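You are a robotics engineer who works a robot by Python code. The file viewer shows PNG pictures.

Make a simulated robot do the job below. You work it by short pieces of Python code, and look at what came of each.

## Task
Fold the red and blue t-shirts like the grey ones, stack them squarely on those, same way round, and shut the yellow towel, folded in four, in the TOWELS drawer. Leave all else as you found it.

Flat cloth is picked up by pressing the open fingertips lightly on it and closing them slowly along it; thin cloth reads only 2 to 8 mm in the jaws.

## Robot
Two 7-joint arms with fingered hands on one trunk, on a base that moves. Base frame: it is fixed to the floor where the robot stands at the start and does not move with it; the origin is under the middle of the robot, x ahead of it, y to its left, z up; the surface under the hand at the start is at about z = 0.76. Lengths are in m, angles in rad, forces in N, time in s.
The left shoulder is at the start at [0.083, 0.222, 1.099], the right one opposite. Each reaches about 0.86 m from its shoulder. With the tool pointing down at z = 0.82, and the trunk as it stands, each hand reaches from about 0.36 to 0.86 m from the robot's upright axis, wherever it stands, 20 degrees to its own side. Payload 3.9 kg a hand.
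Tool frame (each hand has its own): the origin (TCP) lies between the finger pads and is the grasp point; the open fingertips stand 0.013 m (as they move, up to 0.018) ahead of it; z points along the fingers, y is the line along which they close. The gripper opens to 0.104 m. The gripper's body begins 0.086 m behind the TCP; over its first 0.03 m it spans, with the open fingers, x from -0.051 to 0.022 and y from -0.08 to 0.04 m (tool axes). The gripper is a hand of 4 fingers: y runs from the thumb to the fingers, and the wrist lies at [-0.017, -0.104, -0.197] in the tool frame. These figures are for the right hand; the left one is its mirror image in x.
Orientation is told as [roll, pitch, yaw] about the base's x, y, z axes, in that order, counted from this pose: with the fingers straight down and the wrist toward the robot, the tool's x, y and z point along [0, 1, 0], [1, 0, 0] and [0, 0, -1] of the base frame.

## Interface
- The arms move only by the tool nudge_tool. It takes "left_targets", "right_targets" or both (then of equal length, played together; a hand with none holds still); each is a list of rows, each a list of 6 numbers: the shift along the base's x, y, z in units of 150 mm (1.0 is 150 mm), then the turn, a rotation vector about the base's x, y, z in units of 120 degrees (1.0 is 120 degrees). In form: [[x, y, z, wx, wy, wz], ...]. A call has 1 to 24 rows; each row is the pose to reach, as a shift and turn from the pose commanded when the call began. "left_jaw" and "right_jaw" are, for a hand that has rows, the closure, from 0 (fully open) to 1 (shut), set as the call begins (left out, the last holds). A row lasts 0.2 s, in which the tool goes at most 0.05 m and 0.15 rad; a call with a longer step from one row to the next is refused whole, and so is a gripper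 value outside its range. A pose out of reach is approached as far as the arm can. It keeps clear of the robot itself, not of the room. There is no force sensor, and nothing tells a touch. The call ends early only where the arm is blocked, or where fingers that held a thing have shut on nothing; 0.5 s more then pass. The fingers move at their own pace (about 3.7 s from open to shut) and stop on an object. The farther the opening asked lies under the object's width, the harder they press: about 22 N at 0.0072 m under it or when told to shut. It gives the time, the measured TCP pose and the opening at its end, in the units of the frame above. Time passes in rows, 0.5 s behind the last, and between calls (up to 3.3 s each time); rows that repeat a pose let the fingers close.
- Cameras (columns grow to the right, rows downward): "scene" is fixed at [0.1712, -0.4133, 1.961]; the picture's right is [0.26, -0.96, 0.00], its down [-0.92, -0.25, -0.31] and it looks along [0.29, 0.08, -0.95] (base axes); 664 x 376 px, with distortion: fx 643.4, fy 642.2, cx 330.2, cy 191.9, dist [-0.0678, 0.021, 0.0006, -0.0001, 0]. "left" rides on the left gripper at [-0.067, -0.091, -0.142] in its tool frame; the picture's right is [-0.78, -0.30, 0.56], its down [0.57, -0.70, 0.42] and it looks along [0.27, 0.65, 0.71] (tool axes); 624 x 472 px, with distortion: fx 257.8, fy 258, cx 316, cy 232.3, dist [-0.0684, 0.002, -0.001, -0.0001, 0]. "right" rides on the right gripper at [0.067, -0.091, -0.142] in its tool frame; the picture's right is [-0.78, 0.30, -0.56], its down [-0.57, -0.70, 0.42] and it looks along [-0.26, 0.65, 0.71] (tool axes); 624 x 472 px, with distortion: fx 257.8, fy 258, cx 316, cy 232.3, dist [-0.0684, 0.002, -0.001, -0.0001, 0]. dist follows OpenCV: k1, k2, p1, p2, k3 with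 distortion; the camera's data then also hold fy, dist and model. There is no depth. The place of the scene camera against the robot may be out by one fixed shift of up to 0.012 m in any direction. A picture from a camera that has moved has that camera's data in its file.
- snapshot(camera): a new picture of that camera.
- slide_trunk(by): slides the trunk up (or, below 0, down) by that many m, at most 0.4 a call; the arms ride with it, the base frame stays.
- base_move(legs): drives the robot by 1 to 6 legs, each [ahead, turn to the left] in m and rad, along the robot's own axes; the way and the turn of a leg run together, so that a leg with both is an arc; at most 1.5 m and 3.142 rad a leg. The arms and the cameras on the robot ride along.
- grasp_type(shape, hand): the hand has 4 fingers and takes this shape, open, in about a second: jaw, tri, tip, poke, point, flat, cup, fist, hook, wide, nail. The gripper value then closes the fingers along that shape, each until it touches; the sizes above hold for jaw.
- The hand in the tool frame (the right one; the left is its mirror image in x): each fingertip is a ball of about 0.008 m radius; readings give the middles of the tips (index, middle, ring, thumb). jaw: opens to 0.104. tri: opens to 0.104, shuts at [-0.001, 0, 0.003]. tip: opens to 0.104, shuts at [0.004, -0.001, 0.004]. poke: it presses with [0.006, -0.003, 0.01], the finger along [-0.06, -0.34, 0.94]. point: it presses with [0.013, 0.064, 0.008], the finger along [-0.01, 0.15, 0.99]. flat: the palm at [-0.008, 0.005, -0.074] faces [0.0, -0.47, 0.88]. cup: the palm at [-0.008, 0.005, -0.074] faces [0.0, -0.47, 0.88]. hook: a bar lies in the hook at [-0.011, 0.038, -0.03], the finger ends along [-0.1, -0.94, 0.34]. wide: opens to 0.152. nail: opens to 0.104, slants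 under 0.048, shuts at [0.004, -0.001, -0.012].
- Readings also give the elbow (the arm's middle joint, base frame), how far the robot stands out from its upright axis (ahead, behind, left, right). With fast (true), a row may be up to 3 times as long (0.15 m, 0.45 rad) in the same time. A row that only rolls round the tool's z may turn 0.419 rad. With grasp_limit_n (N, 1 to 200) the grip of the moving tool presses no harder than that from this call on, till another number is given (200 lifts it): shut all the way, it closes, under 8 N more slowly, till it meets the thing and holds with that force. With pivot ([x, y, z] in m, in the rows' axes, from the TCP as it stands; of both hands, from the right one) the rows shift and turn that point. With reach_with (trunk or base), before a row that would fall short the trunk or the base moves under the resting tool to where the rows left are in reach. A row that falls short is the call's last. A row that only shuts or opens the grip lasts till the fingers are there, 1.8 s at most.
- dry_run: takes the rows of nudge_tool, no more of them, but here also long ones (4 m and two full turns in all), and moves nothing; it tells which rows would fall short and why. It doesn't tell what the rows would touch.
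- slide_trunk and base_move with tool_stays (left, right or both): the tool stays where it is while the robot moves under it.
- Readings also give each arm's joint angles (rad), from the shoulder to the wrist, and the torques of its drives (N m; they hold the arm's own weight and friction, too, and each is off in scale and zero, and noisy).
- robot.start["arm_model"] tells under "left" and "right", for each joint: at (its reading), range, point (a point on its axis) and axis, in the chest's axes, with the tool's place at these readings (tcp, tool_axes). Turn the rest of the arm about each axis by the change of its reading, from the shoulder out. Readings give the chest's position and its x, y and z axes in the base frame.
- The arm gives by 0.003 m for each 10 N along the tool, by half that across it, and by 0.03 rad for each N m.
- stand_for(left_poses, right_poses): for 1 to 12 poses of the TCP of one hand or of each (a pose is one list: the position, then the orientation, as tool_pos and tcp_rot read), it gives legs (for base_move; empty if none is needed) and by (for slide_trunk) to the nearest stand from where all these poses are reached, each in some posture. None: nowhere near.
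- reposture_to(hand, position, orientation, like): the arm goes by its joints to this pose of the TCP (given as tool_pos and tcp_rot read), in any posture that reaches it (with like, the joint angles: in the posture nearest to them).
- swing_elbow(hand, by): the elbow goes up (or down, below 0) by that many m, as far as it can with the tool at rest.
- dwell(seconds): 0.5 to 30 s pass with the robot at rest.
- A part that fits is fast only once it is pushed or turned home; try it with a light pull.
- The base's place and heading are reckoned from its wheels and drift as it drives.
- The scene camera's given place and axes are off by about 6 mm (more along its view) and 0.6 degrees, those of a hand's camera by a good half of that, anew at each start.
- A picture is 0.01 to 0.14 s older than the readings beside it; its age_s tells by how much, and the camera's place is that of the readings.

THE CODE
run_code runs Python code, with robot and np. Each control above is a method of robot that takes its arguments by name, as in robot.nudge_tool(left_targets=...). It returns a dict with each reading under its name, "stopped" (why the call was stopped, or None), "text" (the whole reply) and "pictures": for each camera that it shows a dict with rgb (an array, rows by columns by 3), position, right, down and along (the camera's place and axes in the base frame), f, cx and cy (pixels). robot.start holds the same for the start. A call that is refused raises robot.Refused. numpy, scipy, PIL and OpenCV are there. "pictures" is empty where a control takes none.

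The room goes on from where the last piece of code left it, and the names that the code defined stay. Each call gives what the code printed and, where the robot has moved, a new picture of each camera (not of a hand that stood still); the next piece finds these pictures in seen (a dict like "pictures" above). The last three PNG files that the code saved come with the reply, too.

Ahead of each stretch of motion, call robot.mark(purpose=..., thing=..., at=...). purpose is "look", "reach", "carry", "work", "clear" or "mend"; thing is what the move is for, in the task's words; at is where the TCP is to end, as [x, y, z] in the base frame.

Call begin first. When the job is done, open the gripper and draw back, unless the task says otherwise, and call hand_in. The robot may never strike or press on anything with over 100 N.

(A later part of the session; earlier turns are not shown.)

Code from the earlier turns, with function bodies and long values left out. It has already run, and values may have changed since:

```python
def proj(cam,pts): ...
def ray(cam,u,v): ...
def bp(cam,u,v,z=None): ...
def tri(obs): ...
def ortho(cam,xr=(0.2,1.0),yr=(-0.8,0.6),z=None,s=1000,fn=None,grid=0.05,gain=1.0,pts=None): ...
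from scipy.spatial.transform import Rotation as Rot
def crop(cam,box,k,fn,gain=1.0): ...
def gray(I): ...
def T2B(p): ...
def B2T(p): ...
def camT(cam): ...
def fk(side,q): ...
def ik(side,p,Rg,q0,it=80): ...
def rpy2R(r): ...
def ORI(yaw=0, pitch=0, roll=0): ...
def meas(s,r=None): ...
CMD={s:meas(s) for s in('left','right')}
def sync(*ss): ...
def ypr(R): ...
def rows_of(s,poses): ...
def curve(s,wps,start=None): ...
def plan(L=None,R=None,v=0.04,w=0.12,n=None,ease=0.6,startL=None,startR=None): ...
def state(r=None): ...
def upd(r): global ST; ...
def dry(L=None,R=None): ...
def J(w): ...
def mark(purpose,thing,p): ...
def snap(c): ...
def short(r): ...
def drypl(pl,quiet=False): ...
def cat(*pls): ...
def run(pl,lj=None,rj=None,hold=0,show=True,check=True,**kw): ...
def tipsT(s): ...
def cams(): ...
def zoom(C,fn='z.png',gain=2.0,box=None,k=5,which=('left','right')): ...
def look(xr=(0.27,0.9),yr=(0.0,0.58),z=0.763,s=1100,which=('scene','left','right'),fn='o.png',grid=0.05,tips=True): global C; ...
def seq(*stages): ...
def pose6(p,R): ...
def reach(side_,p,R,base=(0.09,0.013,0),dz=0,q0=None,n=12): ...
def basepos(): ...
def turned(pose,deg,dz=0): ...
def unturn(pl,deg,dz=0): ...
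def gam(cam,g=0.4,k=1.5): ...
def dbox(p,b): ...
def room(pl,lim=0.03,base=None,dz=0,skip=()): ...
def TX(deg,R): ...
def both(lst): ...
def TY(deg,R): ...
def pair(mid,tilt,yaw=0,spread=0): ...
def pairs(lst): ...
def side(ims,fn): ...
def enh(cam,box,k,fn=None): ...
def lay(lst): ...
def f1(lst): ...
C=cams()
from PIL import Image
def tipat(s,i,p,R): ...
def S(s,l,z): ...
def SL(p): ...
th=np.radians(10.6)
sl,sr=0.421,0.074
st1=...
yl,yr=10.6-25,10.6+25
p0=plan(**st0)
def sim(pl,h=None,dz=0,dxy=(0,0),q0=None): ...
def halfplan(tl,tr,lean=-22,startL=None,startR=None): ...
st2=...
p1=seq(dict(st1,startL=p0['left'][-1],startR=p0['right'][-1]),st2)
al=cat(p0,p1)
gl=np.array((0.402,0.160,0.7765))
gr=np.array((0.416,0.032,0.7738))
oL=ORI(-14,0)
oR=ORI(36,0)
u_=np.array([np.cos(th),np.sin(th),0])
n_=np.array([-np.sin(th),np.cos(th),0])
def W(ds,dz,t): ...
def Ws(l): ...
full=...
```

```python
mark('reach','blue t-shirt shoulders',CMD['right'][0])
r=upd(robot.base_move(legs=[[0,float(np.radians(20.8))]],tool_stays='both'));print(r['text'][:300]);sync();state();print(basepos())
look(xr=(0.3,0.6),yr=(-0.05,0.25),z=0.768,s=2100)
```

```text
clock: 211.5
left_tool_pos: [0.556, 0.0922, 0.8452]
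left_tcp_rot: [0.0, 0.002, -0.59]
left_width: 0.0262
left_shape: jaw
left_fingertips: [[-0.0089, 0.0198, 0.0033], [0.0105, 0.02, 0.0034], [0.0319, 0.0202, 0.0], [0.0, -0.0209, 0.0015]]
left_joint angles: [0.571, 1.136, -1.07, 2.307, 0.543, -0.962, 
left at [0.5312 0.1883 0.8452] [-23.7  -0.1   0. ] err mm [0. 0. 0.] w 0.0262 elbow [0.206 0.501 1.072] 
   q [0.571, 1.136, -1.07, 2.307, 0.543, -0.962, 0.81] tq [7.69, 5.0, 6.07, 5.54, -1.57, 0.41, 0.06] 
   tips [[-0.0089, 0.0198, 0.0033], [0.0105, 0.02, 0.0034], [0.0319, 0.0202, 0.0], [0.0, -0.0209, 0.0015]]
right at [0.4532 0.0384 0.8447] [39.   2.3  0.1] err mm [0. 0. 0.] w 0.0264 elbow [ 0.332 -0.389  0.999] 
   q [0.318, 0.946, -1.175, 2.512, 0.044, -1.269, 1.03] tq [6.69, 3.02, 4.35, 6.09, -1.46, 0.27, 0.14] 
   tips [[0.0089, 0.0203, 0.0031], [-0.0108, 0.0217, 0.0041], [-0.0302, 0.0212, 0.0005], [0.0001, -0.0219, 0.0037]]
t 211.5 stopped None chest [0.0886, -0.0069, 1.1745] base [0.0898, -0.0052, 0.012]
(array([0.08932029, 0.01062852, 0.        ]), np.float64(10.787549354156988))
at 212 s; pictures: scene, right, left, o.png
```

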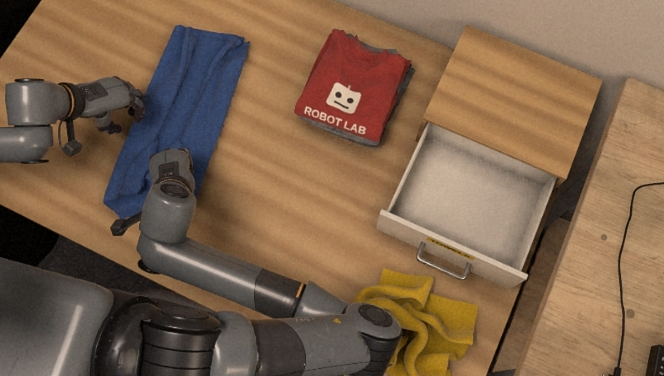

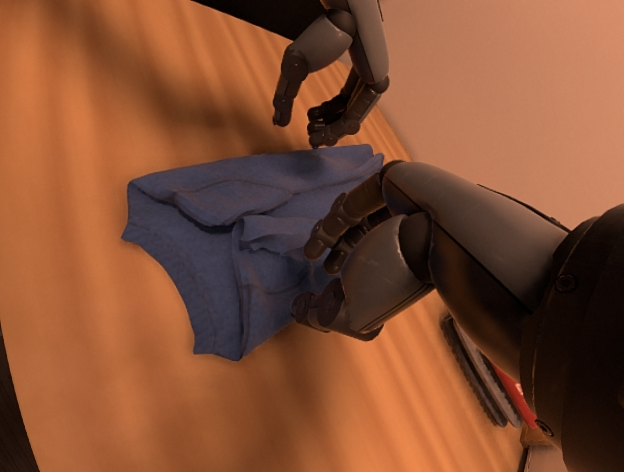

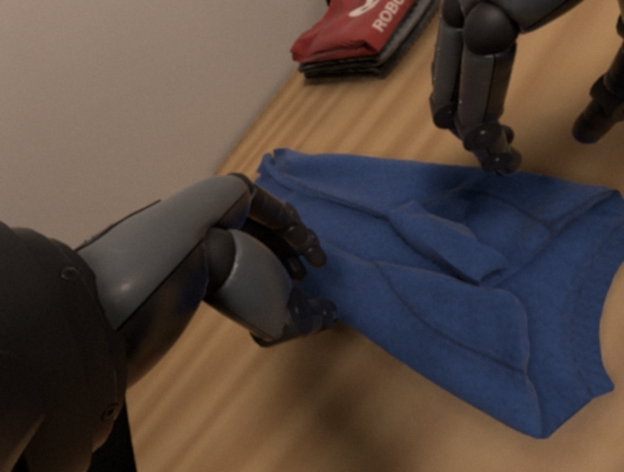

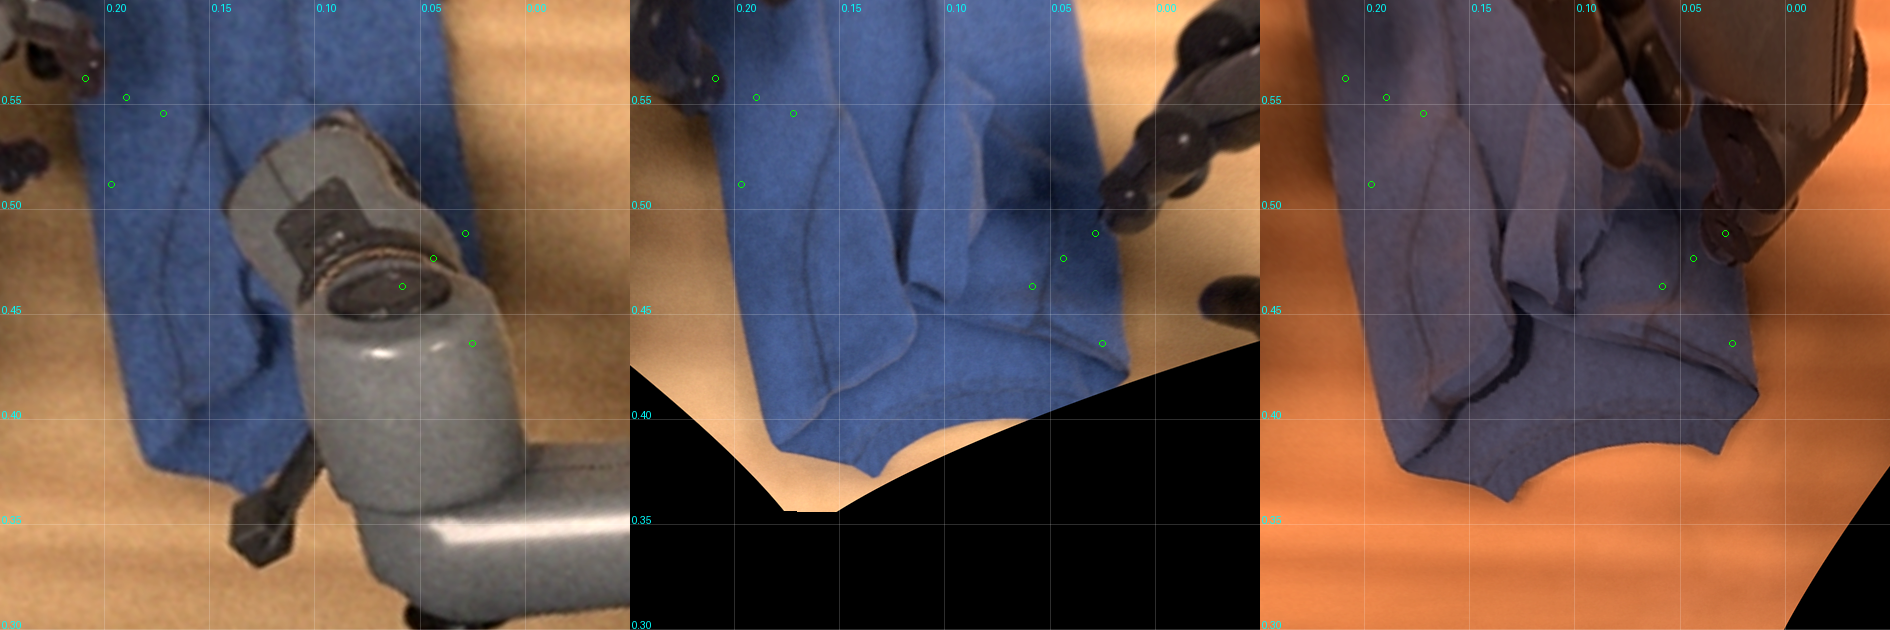

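```python
gl=np.array((0.401,0.162,0.777));gr=np.array((0.4165,0.031,0.774))
pl=plan(**Ws([(0.012,0.028,0),(0,0,3)]),v=0.028)
chk=cat(pl,plan(**Ws([(0.035,0.06,-2),(0.10,0.12,-7),(0.175,0.158,-11),(0.29,0.10,-17),(0.352,0.032,-22)]),startL=pl['left'][-1],startR=pl['right'][-1],v=0.045))
assert drypl(chk);room(chk,skip=('table',),lim=0.04)
mark('reach','blue t-shirt shoulders',gr)
run(pl,lj=J(0.031),rj=J(0.033))
run(plan(**Ws([(0.004,0,3)]),n=5),lj=1,rj=1,hold=1)
look(xr=(0.3,0.6),yr=(-0.05,0.25),z=0.768,s=2100)
zoom(C)
```

```text
near: {('left', 'elbow', 'panel'): (0.023, 1)}
rows 7
left at [0.4014 0.1612 0.7774] [-14.    2.8   1.4] err mm [ 0.4 -0.8  0.4] w 0.0317 elbow [0.105 0.487 1.019] 
   q [0.11, 1.093, -1.229, 2.429, -0.232, -1.049, 1.147] tq [2.95, 4.58, 2.16, 8.8, -1.25, 0.22, 0.01] 
   tips [[-0.009, 0.0228, 0.0037], [0.0107, 0.0221, 0.0036], [0.0319, 0.0242, -0.0001], [0.0004, -0.0238, 0.0023]]
right at [0.4166 0.031  0.7759] [35.9  2.9 -1.5] err mm [0.1 0.  1.9] w 0.0328 elbow [ 0.29  -0.389  0.975] 
   q [0.162, 0.892, -1.316, 2.374, -0.283, -1.194, 1.129] tq [3.43, 2.23, 1.45, 5.39, -0.87, 0.29, 0.17] 
   tips [[0.0096, 0.0243, 0.0036], [-0.0108, 0.0258, 0.0048], [-0.032, 0.0228, 0.0], [-0.0007, -0.0259, 0.0025]]
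t 213.3 stopped None chest [0.0882, -0.0069, 1.1748] base [0.0898, -0.0052, 0.012]
rows 6
left at [0.4038 0.1623 0.7784] [-14.1   2.7   1.4] err mm [-1.1 -0.4  1.4] w 0.0 elbow [0.107 0.488 1.019] 
   q [0.119, 1.093, -1.222, 2.429, -0.215, -1.047, 1.141] tq [3.33, 5.14, 2.48, 7.02, -1.23, -0.01, -0.09] 
   tips [[-0.0072, 0.0041, 0.0039], [0.0113, 0.003, 0.0054], [0.0288, 0.001, -0.0001], [0.0006, -0.0089, 0.0026]]
right at [0.4191 0.0319 0.7766] [36.   2.8 -1.3] err mm [-1.3  0.2  2.6] w 0.0 elbow [ 0.292 -0.388  0.975] 
   q [0.169, 0.89, -1.309, 2.372, -0.265, -1.192, 1.124] tq [4.08, 3.95, 2.58, 4.12, -0.93, -0.25, 0.05] 
   tips [[0.0075, 0.0001, 0.0034], [-0.011, 0.0037, 0.0038], [-0.0286, 0.0003, 0.0009], [-0.0007, -0.0066, 0.0035]]
t 216.5 stopped None chest [0.0877, -0.0068, 1.1747] base [0.0897, -0.0052, 0.012]
at 217 s; pictures: scene, right, left, o.png, z.png
```

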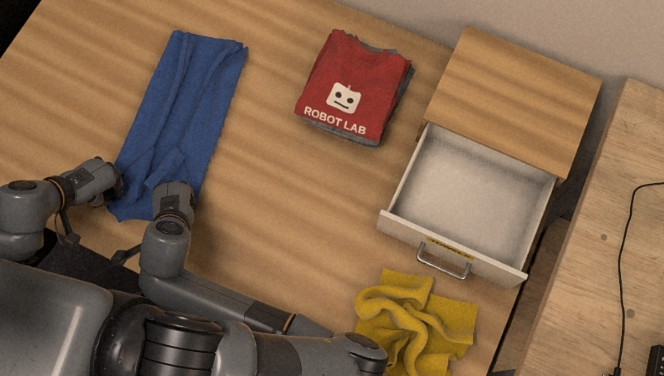

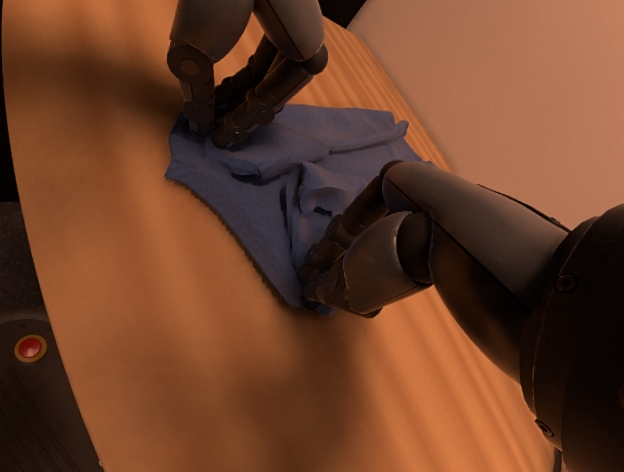

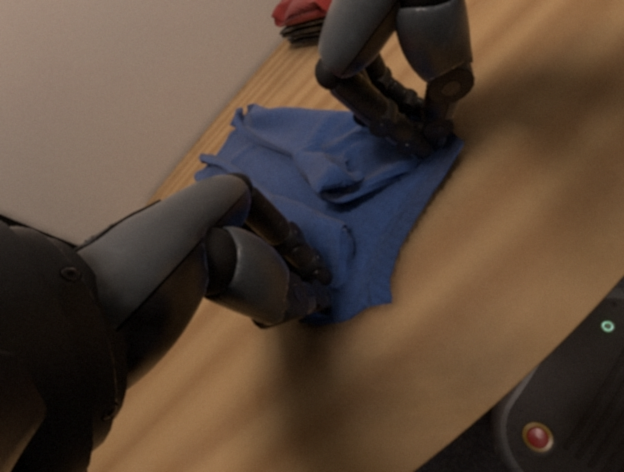

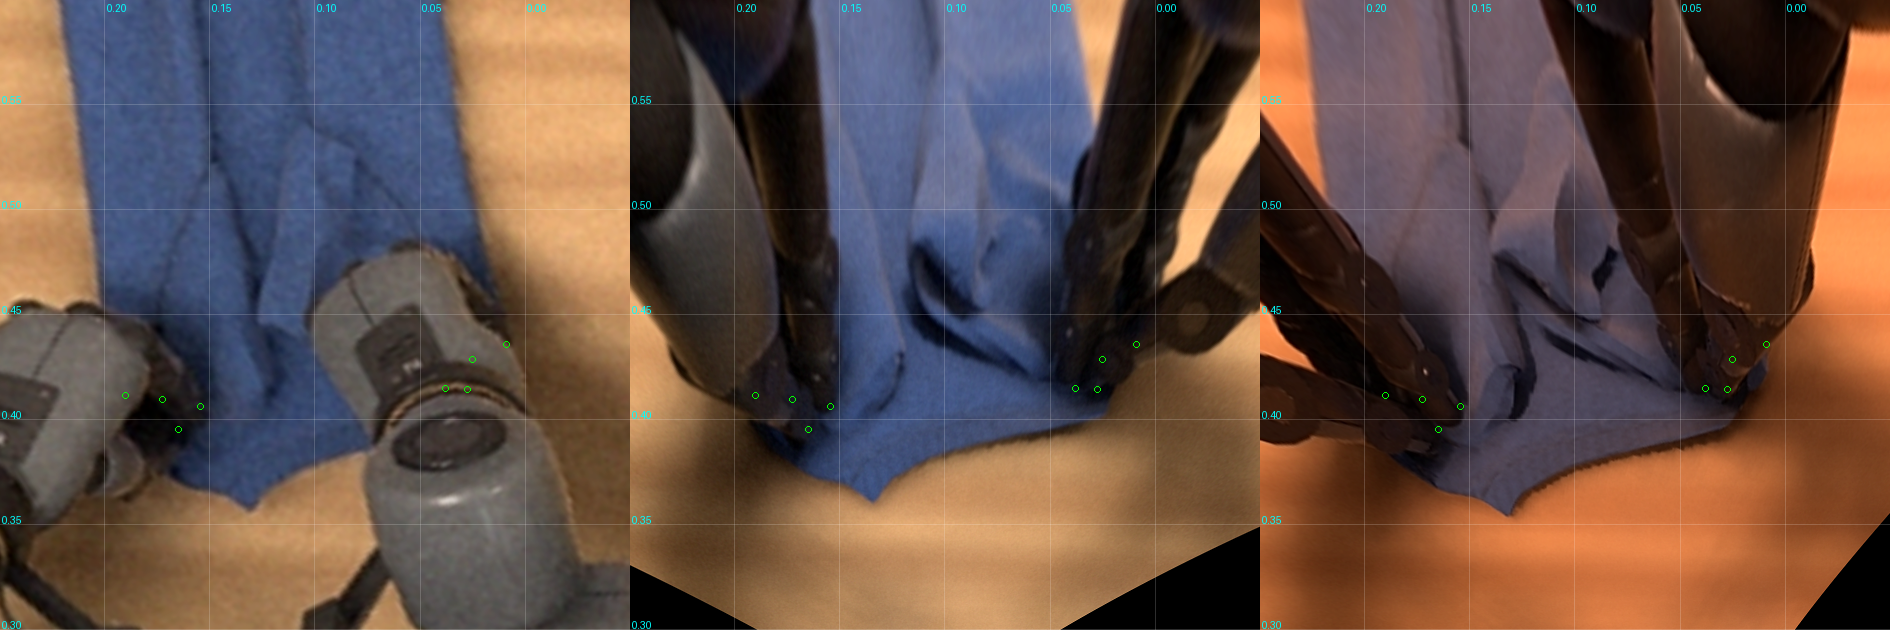

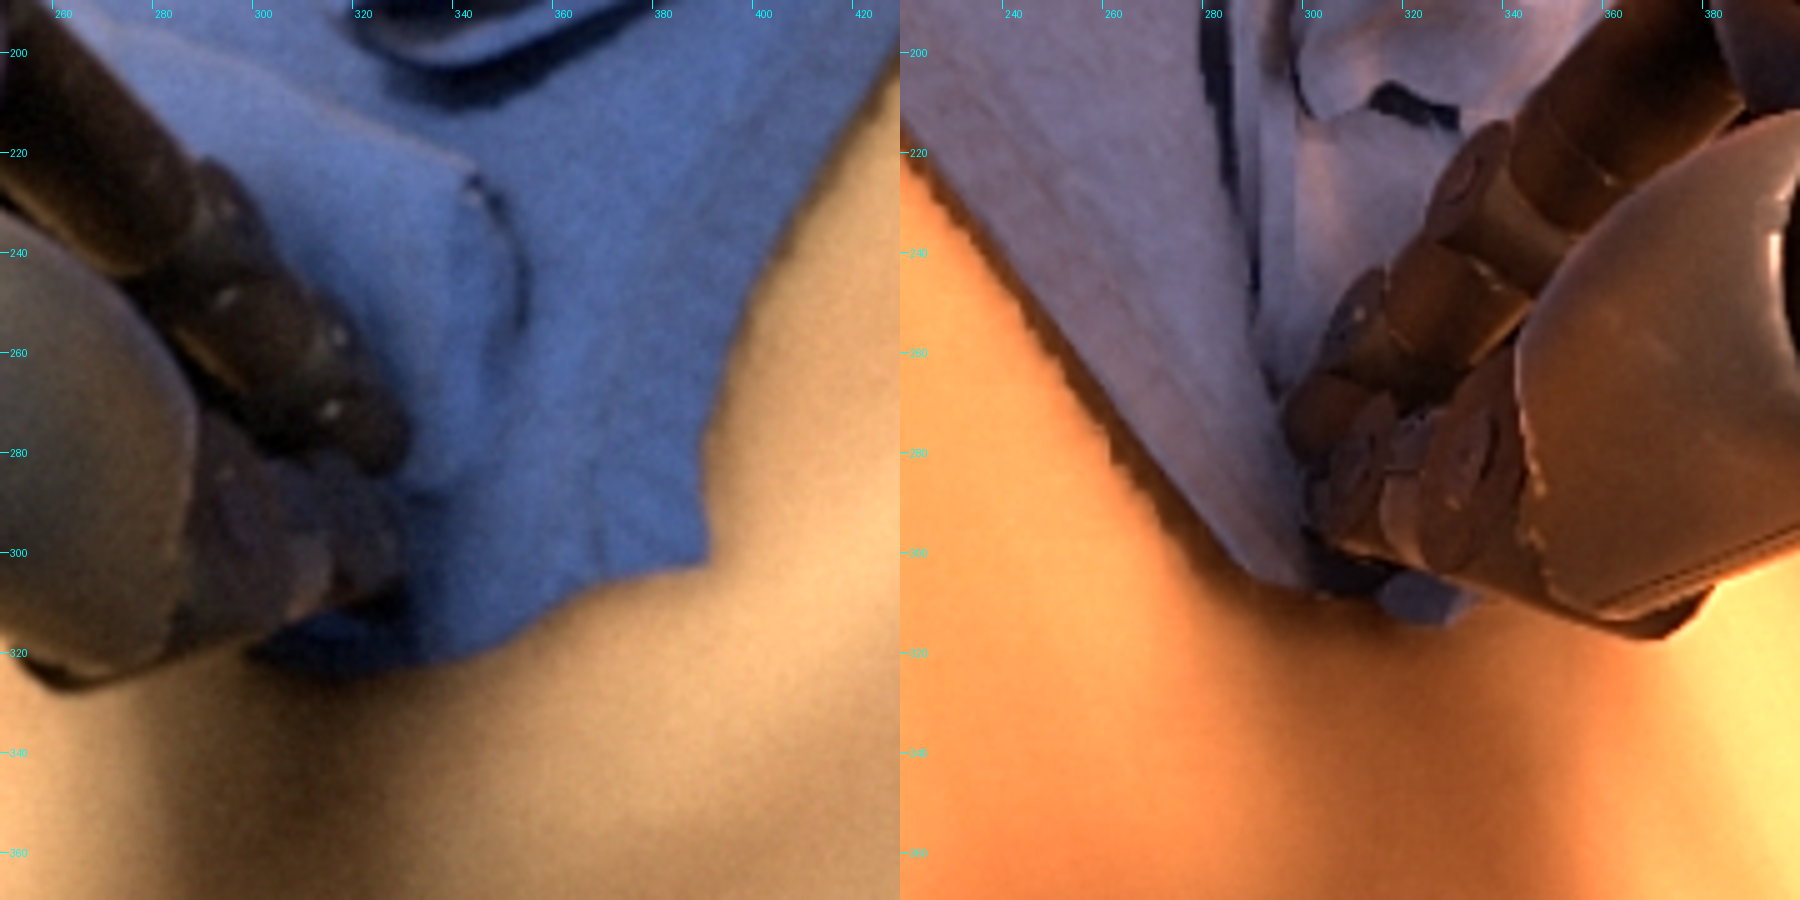

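```python
pl=plan(**Ws([(0.024,0.04,0)]),n=3)
mark('work','blue t-shirt: fold in half',pl['right'][-1][0])
run(pl)
C=cams();zoom(C)
```

```text
rows 3
left at [0.4245 0.1659 0.8171] [-13.9   0.1   0. ] err mm [-0.1 -0.5  0.1] w 0.0 elbow [0.121 0.487 1.018] 
   q [0.154, 1.075, -1.075, 2.512, 0.037, -1.154, 1.018] tq [4.02, 3.7, 3.37, 8.91, -1.72, 0.28, 0.0] 
   tips [[-0.0072, 0.0041, 0.0039], [0.0113, 0.003, 0.0054], [0.0288, 0.001, -0.0001], [0.0011, -0.0084, 0.0026]]
right at [0.4402 0.0348 0.8142] [35.9 -0.2  0. ] err mm [ 0.1 -0.6  0.2] w 0.0 elbow [ 0.317 -0.382  0.982] 
   q [0.258, 0.894, -1.213, 2.454, -0.031, -1.295, 1.056] tq [6.39, 1.88, 4.04, 6.73, -1.49, 0.26, 0.18] 
   tips [[0.0075, 0.0001, 0.0034], [-0.011, 0.0037, 0.0038], [-0.0286, 0.0003, 0.0009], [-0.0007, -0.0066, 0.0035]]
t 217.6 stopped None chest [0.0886, -0.0069, 1.1739] base [0.0898, -0.0052, 0.012]
at 218 s; pictures: scene, right, left, z.png
```

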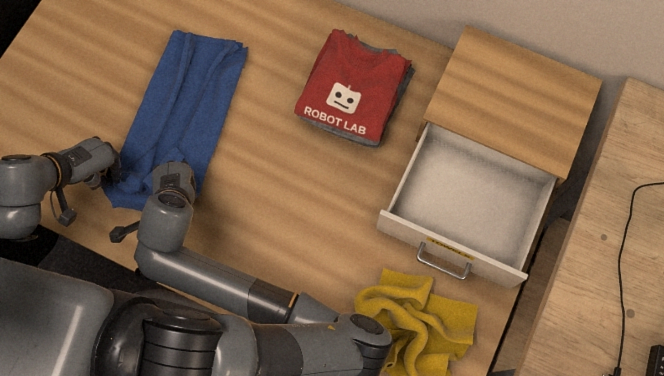

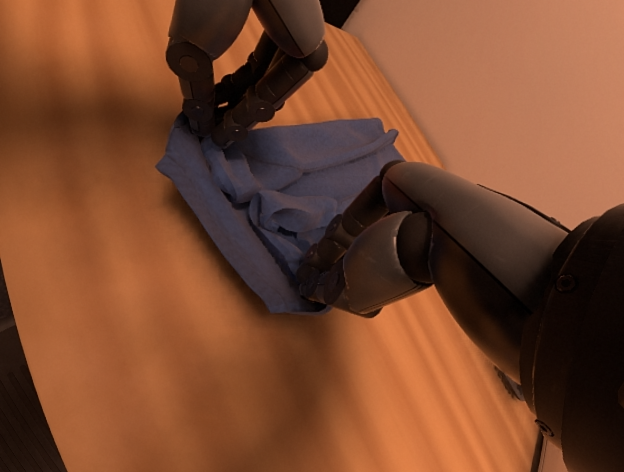

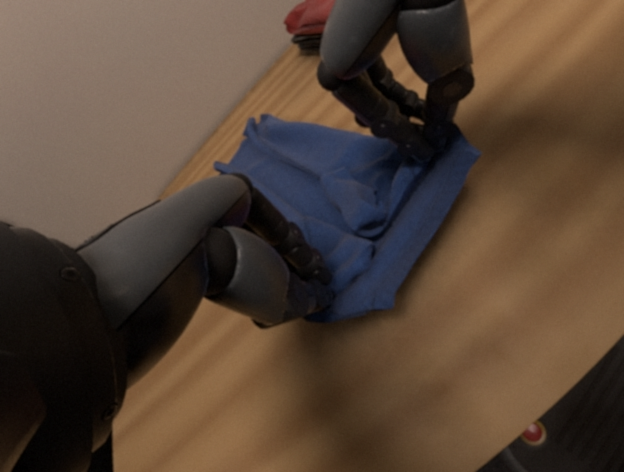

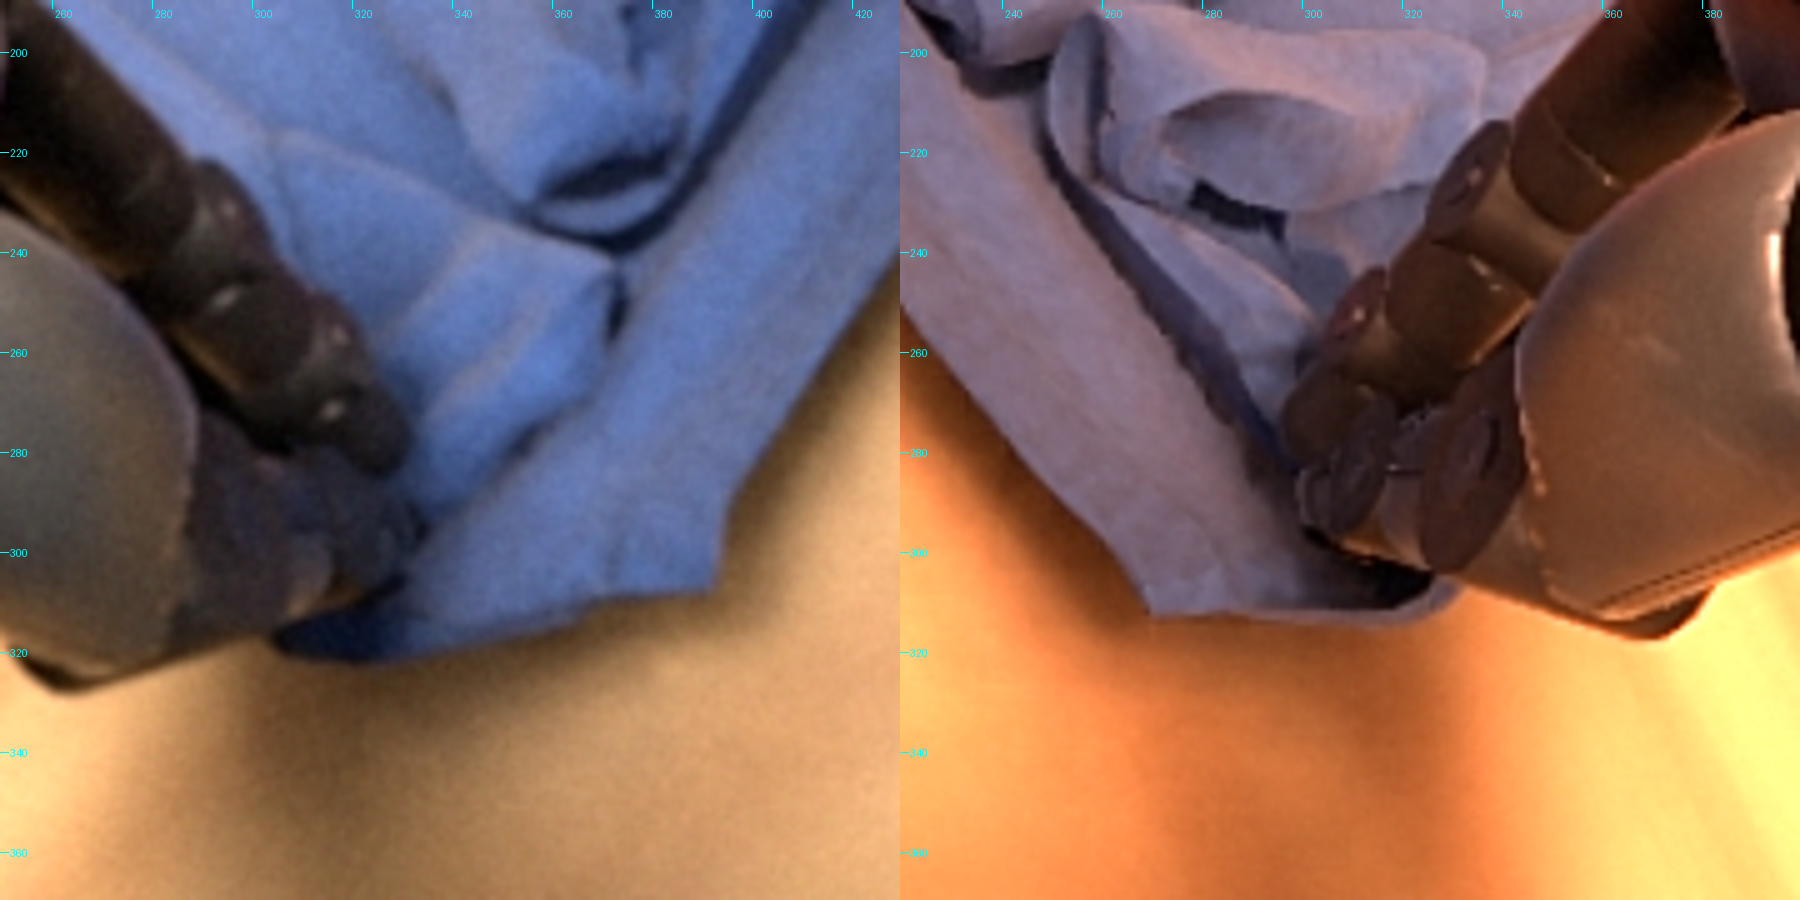

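```python
pl=plan(**Ws([(0.06,0.085,-4),(0.115,0.128,-8),(0.175,0.152,-12),(0.275,0.10,-18),(0.338,0.036,-23)]),v=0.03)
room(pl,skip=('table',),lim=0.04)
mark('work','blue t-shirt: fold in half',pl['right'][-1][0])
run(pl)
look(xr=(0.5,0.9),yr=(-0.02,0.33),z=0.775,s=1800)
Image.fromarray(np.hstack([C['left']['rgb'],C['right']['rgb']])).resize((1872,708),Image.LANCZOS).save('h.png')
```

```text
rows 16
left at [0.7329 0.2239 0.8132] [-15.9 -20.9  -9.7] err mm [-0.3 -0.3  0.2] w 0.0 elbow [0.369 0.328 1.039] 
   q [0.953, 0.349, -0.674, 0.997, 0.941, -1.321, 0.169] tq [13.71, 4.62, 4.13, 7.27, -0.94, 0.37, 0.02] 
   tips [[-0.0072, 0.0041, 0.0039], [0.0113, 0.003, 0.0054], [0.0288, 0.001, -0.0001], [0.0011, -0.0084, 0.0026]]
right at [0.7486 0.0928 0.8107] [ 37.9 -20.6  10. ] err mm [-0.1 -0.4  0.7] w 0.0 elbow [ 0.476 -0.179  1.054] 
   q [1.025, 0.374, -0.892, 1.033, 1.073, -1.23, 0.312] tq [17.71, 4.32, 5.66, 3.61, -0.92, 0.48, 0.11] 
   tips [[0.0075, 0.0001, 0.0034], [-0.0112, 0.0046, 0.0058], [-0.0286, 0.0003, 0.0009], [-0.0007, -0.006, 0.0024]]
t 221.6 stopped None chest [0.0886, -0.0069, 1.1737] base [0.0897, -0.0052, 0.012]
at 222 s; pictures: scene, right, left, o.png, h.png
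```

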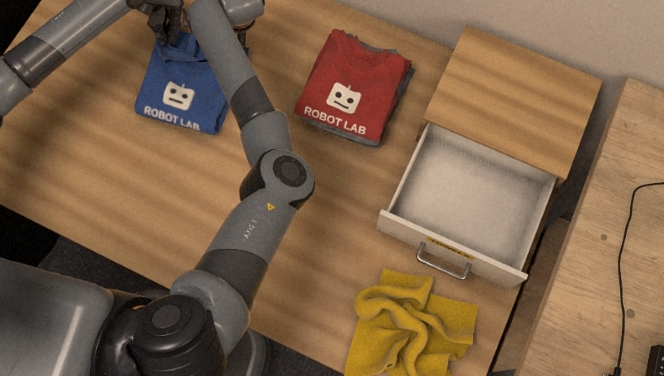

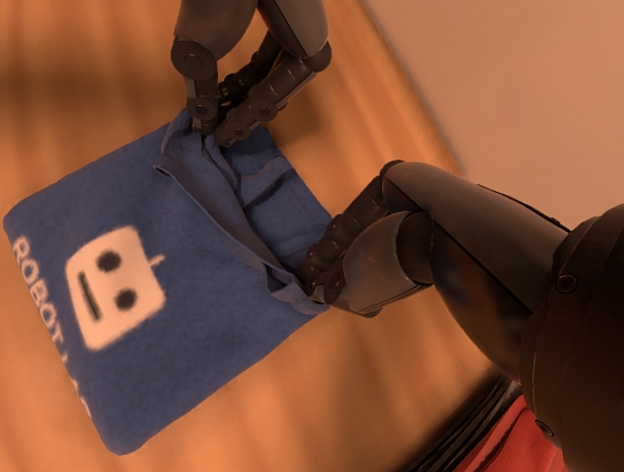

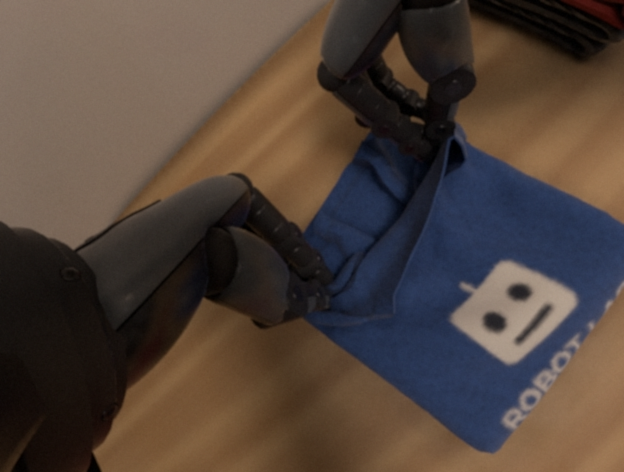

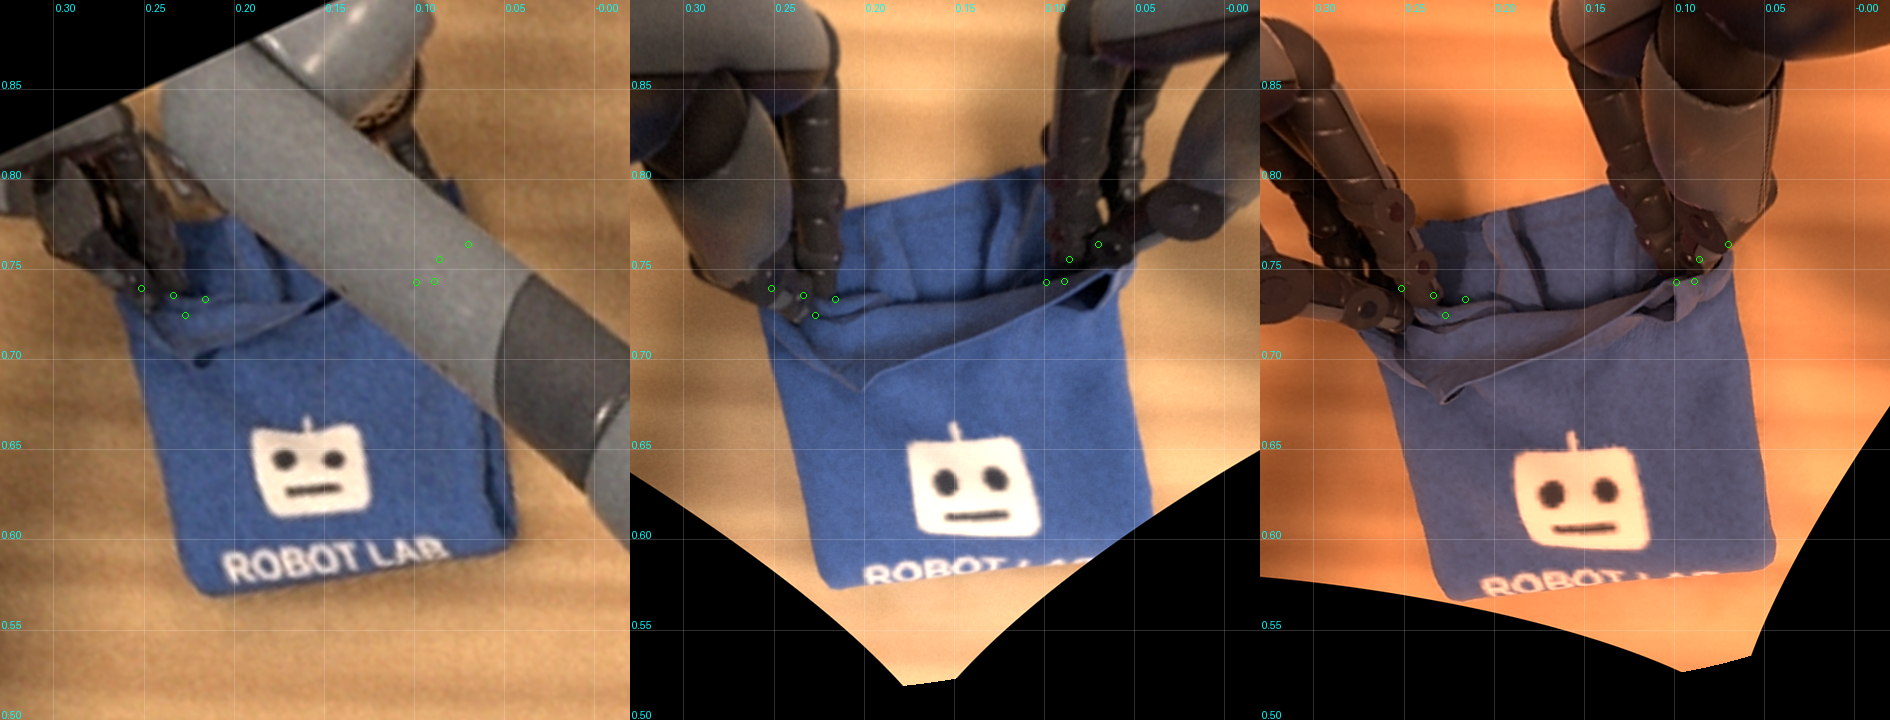

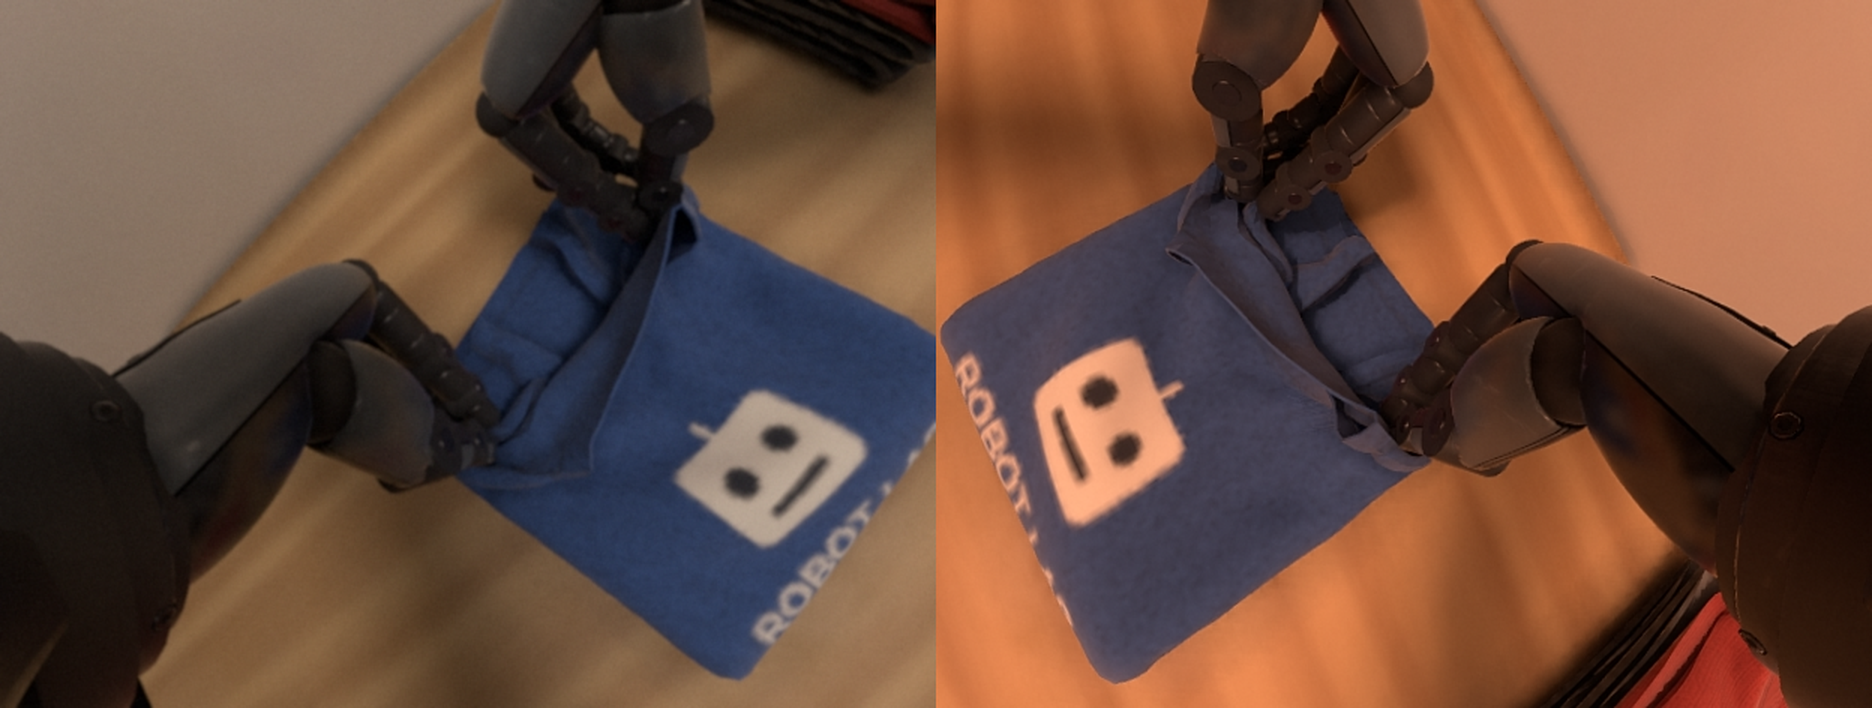

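```python
def W2(dsl,dsr,dl,dz,t):
    a,_=W(dsl,dz,t);_,b=W(dsr,dz,t)
    return (a[0]+dl*n_,a[1]),(b[0]+dl*n_,b[1])
def Ws2(l): w=[W2(*x) for x in l];return dict(L=[x[0] for x in w],R=[x[1] for x in w])
p0=plan(**Ws2([(0.338,0.353,-0.005,0.029,-23)]),n=3)
p1=seq(dict(Ws2([(0.345,0.360,-0.005,0.031,-20)]),n=4,startL=p0['left'][-1],startR=p0['right'][-1]),
       dict(Ws2([(0.340,0.353,-0.005,0.062,-12),(0.27,0.282,-0.004,0.072,-8)]),v=0.03))
assert drypl(cat(p0,p1))
mark('work','blue t-shirt: fold in half',p0['right'][-1][0])
run(p0,show=False)
mark('work','blue t-shirt: smooth the collar',p1['right'][-1][0])
run(p1,lj=J(0.048),rj=J(0.048))
look(xr=(0.5,0.9),yr=(-0.02,0.33),z=0.78,s=1800)
Image.fromarray(np.hstack([C['left']['rgb'],C['right']['rgb']])).resize((1872,708),Image.LANCZOS).save('h.png')
```

```text
rows 9
left at [0.6673 0.2074 0.8486] [-14.2  -7.3  -3.5] err mm [ 0.1 -0.3 -0.4] w 0.0477 elbow [0.282 0.393 0.985] 
   q [0.607, 0.559, -0.661, 1.728, 0.672, -1.314, 0.436] tq [11.35, 2.72, 5.76, 7.12, -1.06, 0.42, -0.06] 
   tips [[-0.0101, 0.0309, 0.0044], [0.0108, 0.0323, 0.0037], [0.0318, 0.0319, -0.0001], [-0.0004, -0.0328, 0.003]]
right at [0.6948 0.0787 0.8459] [36.  -7.4  3.6] err mm [ 0.3 -0.3 -0.1] w 0.0482 elbow [ 0.443 -0.276  1.024] 
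   q [0.78, 0.637, -0.902, 1.695, 0.761, -1.196, 0.625] tq [15.39, 2.44, 7.97, 3.73, -1.1, 0.41, 0.04] 
   tips [[0.0107, 0.032, 0.0045], [-0.0116, 0.0322, 0.0043], [-0.0321, 0.0321, -0.0001], [-0.0003, -0.0332, 0.004]]
t 225.0 stopped None chest [0.0895, -0.0065, 1.1752] base [0.0898, -0.0052, 0.012]
at 225 s; pictures: scene, right, left, o.png, h.png
```

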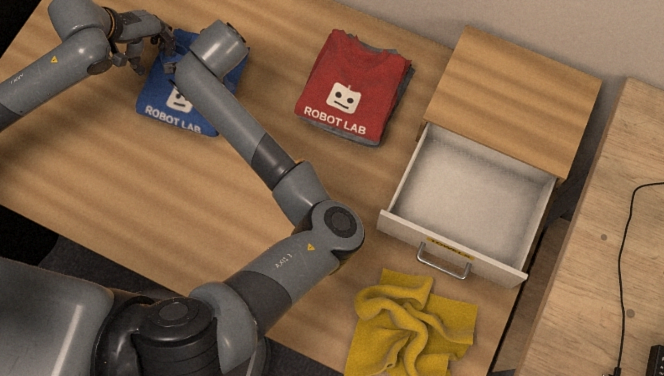

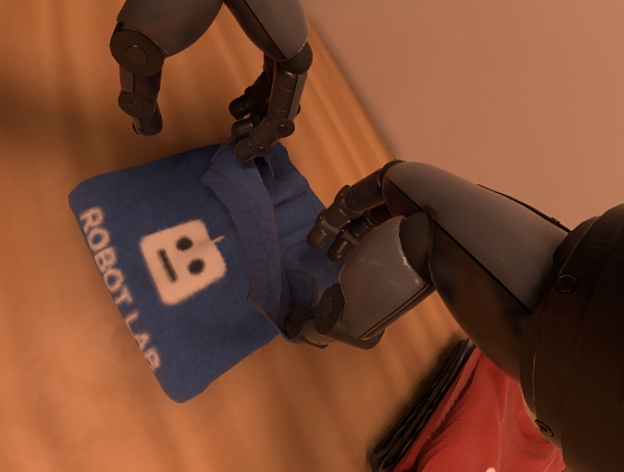

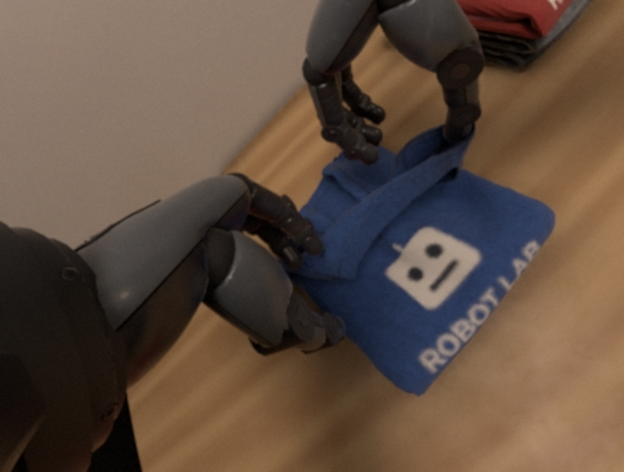

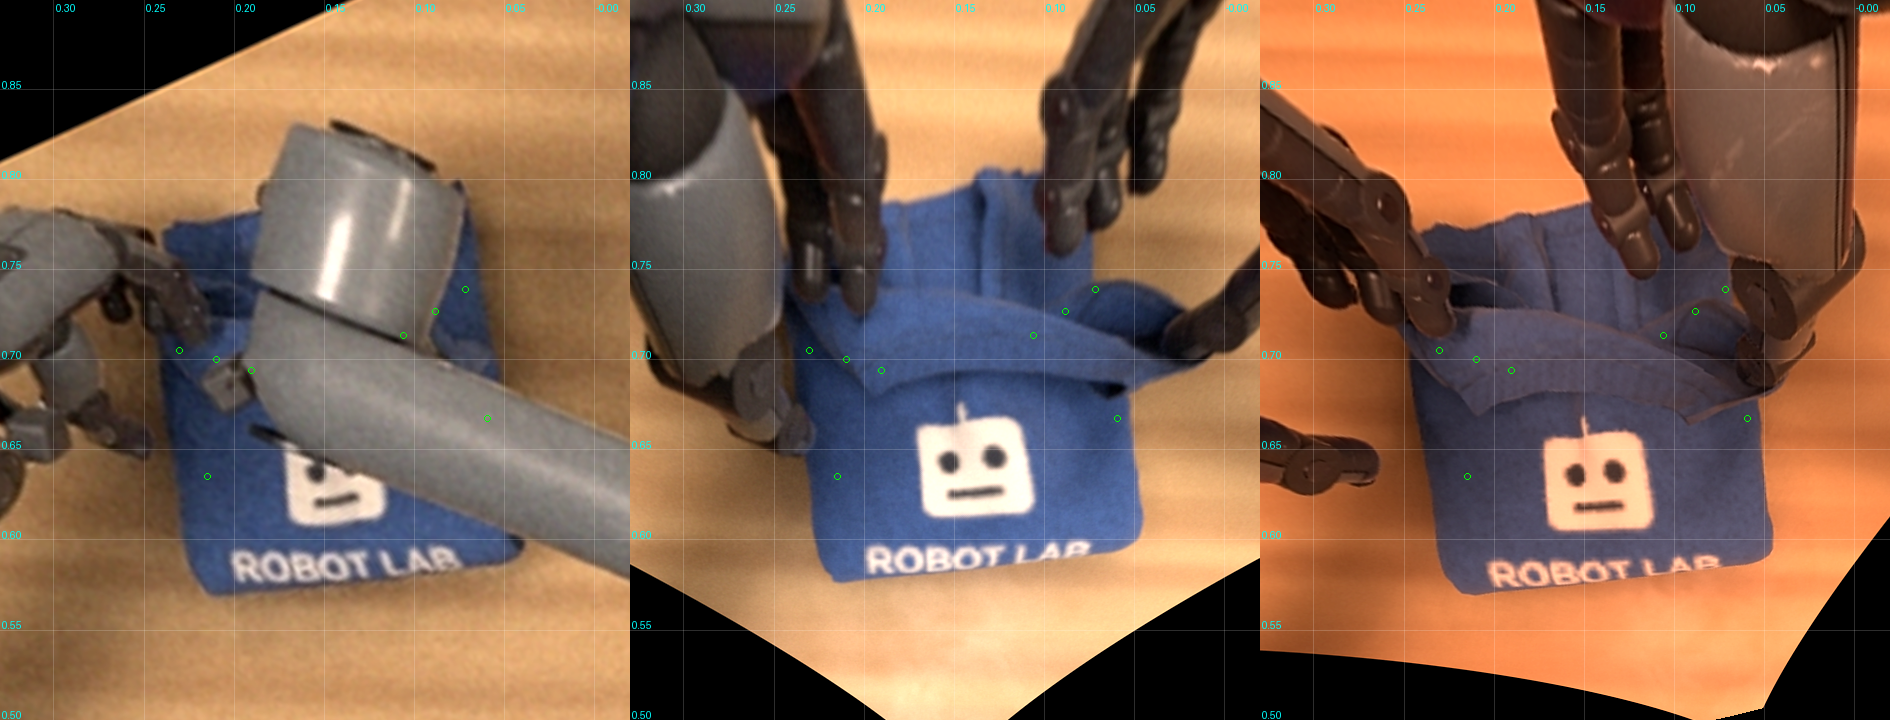

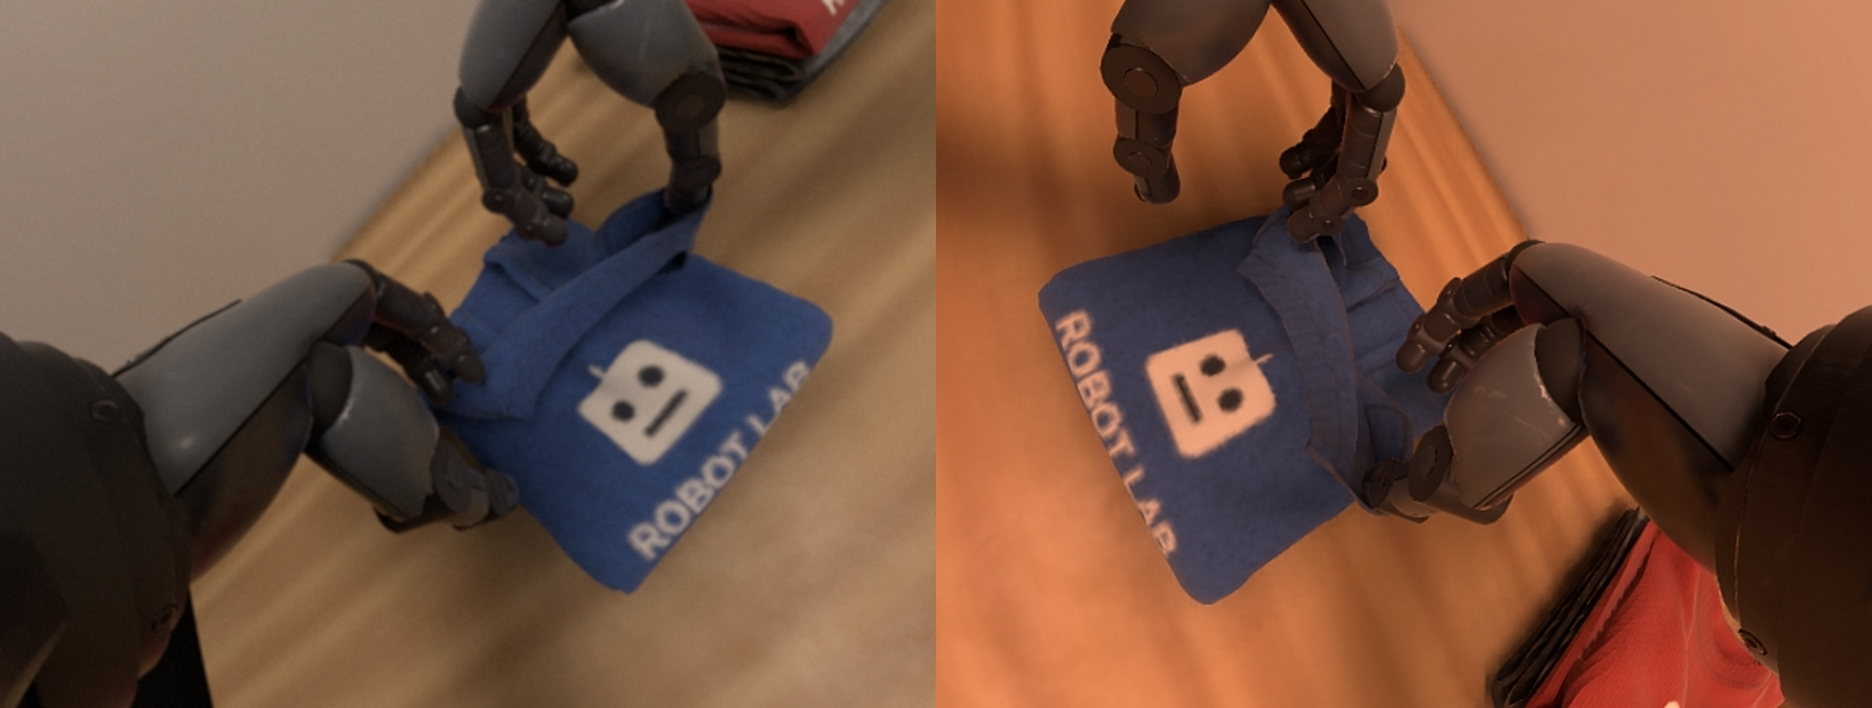

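```python
enh(C['left'],(330,70,520,240),6,'z1.png')
enh(C['right'],(220,220,380,380),7,'z2.png')
print(tipsT('right'),tipsT('left'))
```

```text
[[0.71360649 0.10589091 0.83799774]
 [0.72672989 0.08790042 0.83677765]
 [0.7391602  0.07130002 0.83986538]
 [0.66774614 0.05896595 0.84619331]] [[0.69397079 0.19000053 0.84091038]
 [0.70037126 0.20994376 0.84016097]
 [0.70549395 0.23050805 0.8427042 ]
 [0.63521519 0.21493565 0.84984121]]
at 225 s; pictures: z1.png, z2.png
```

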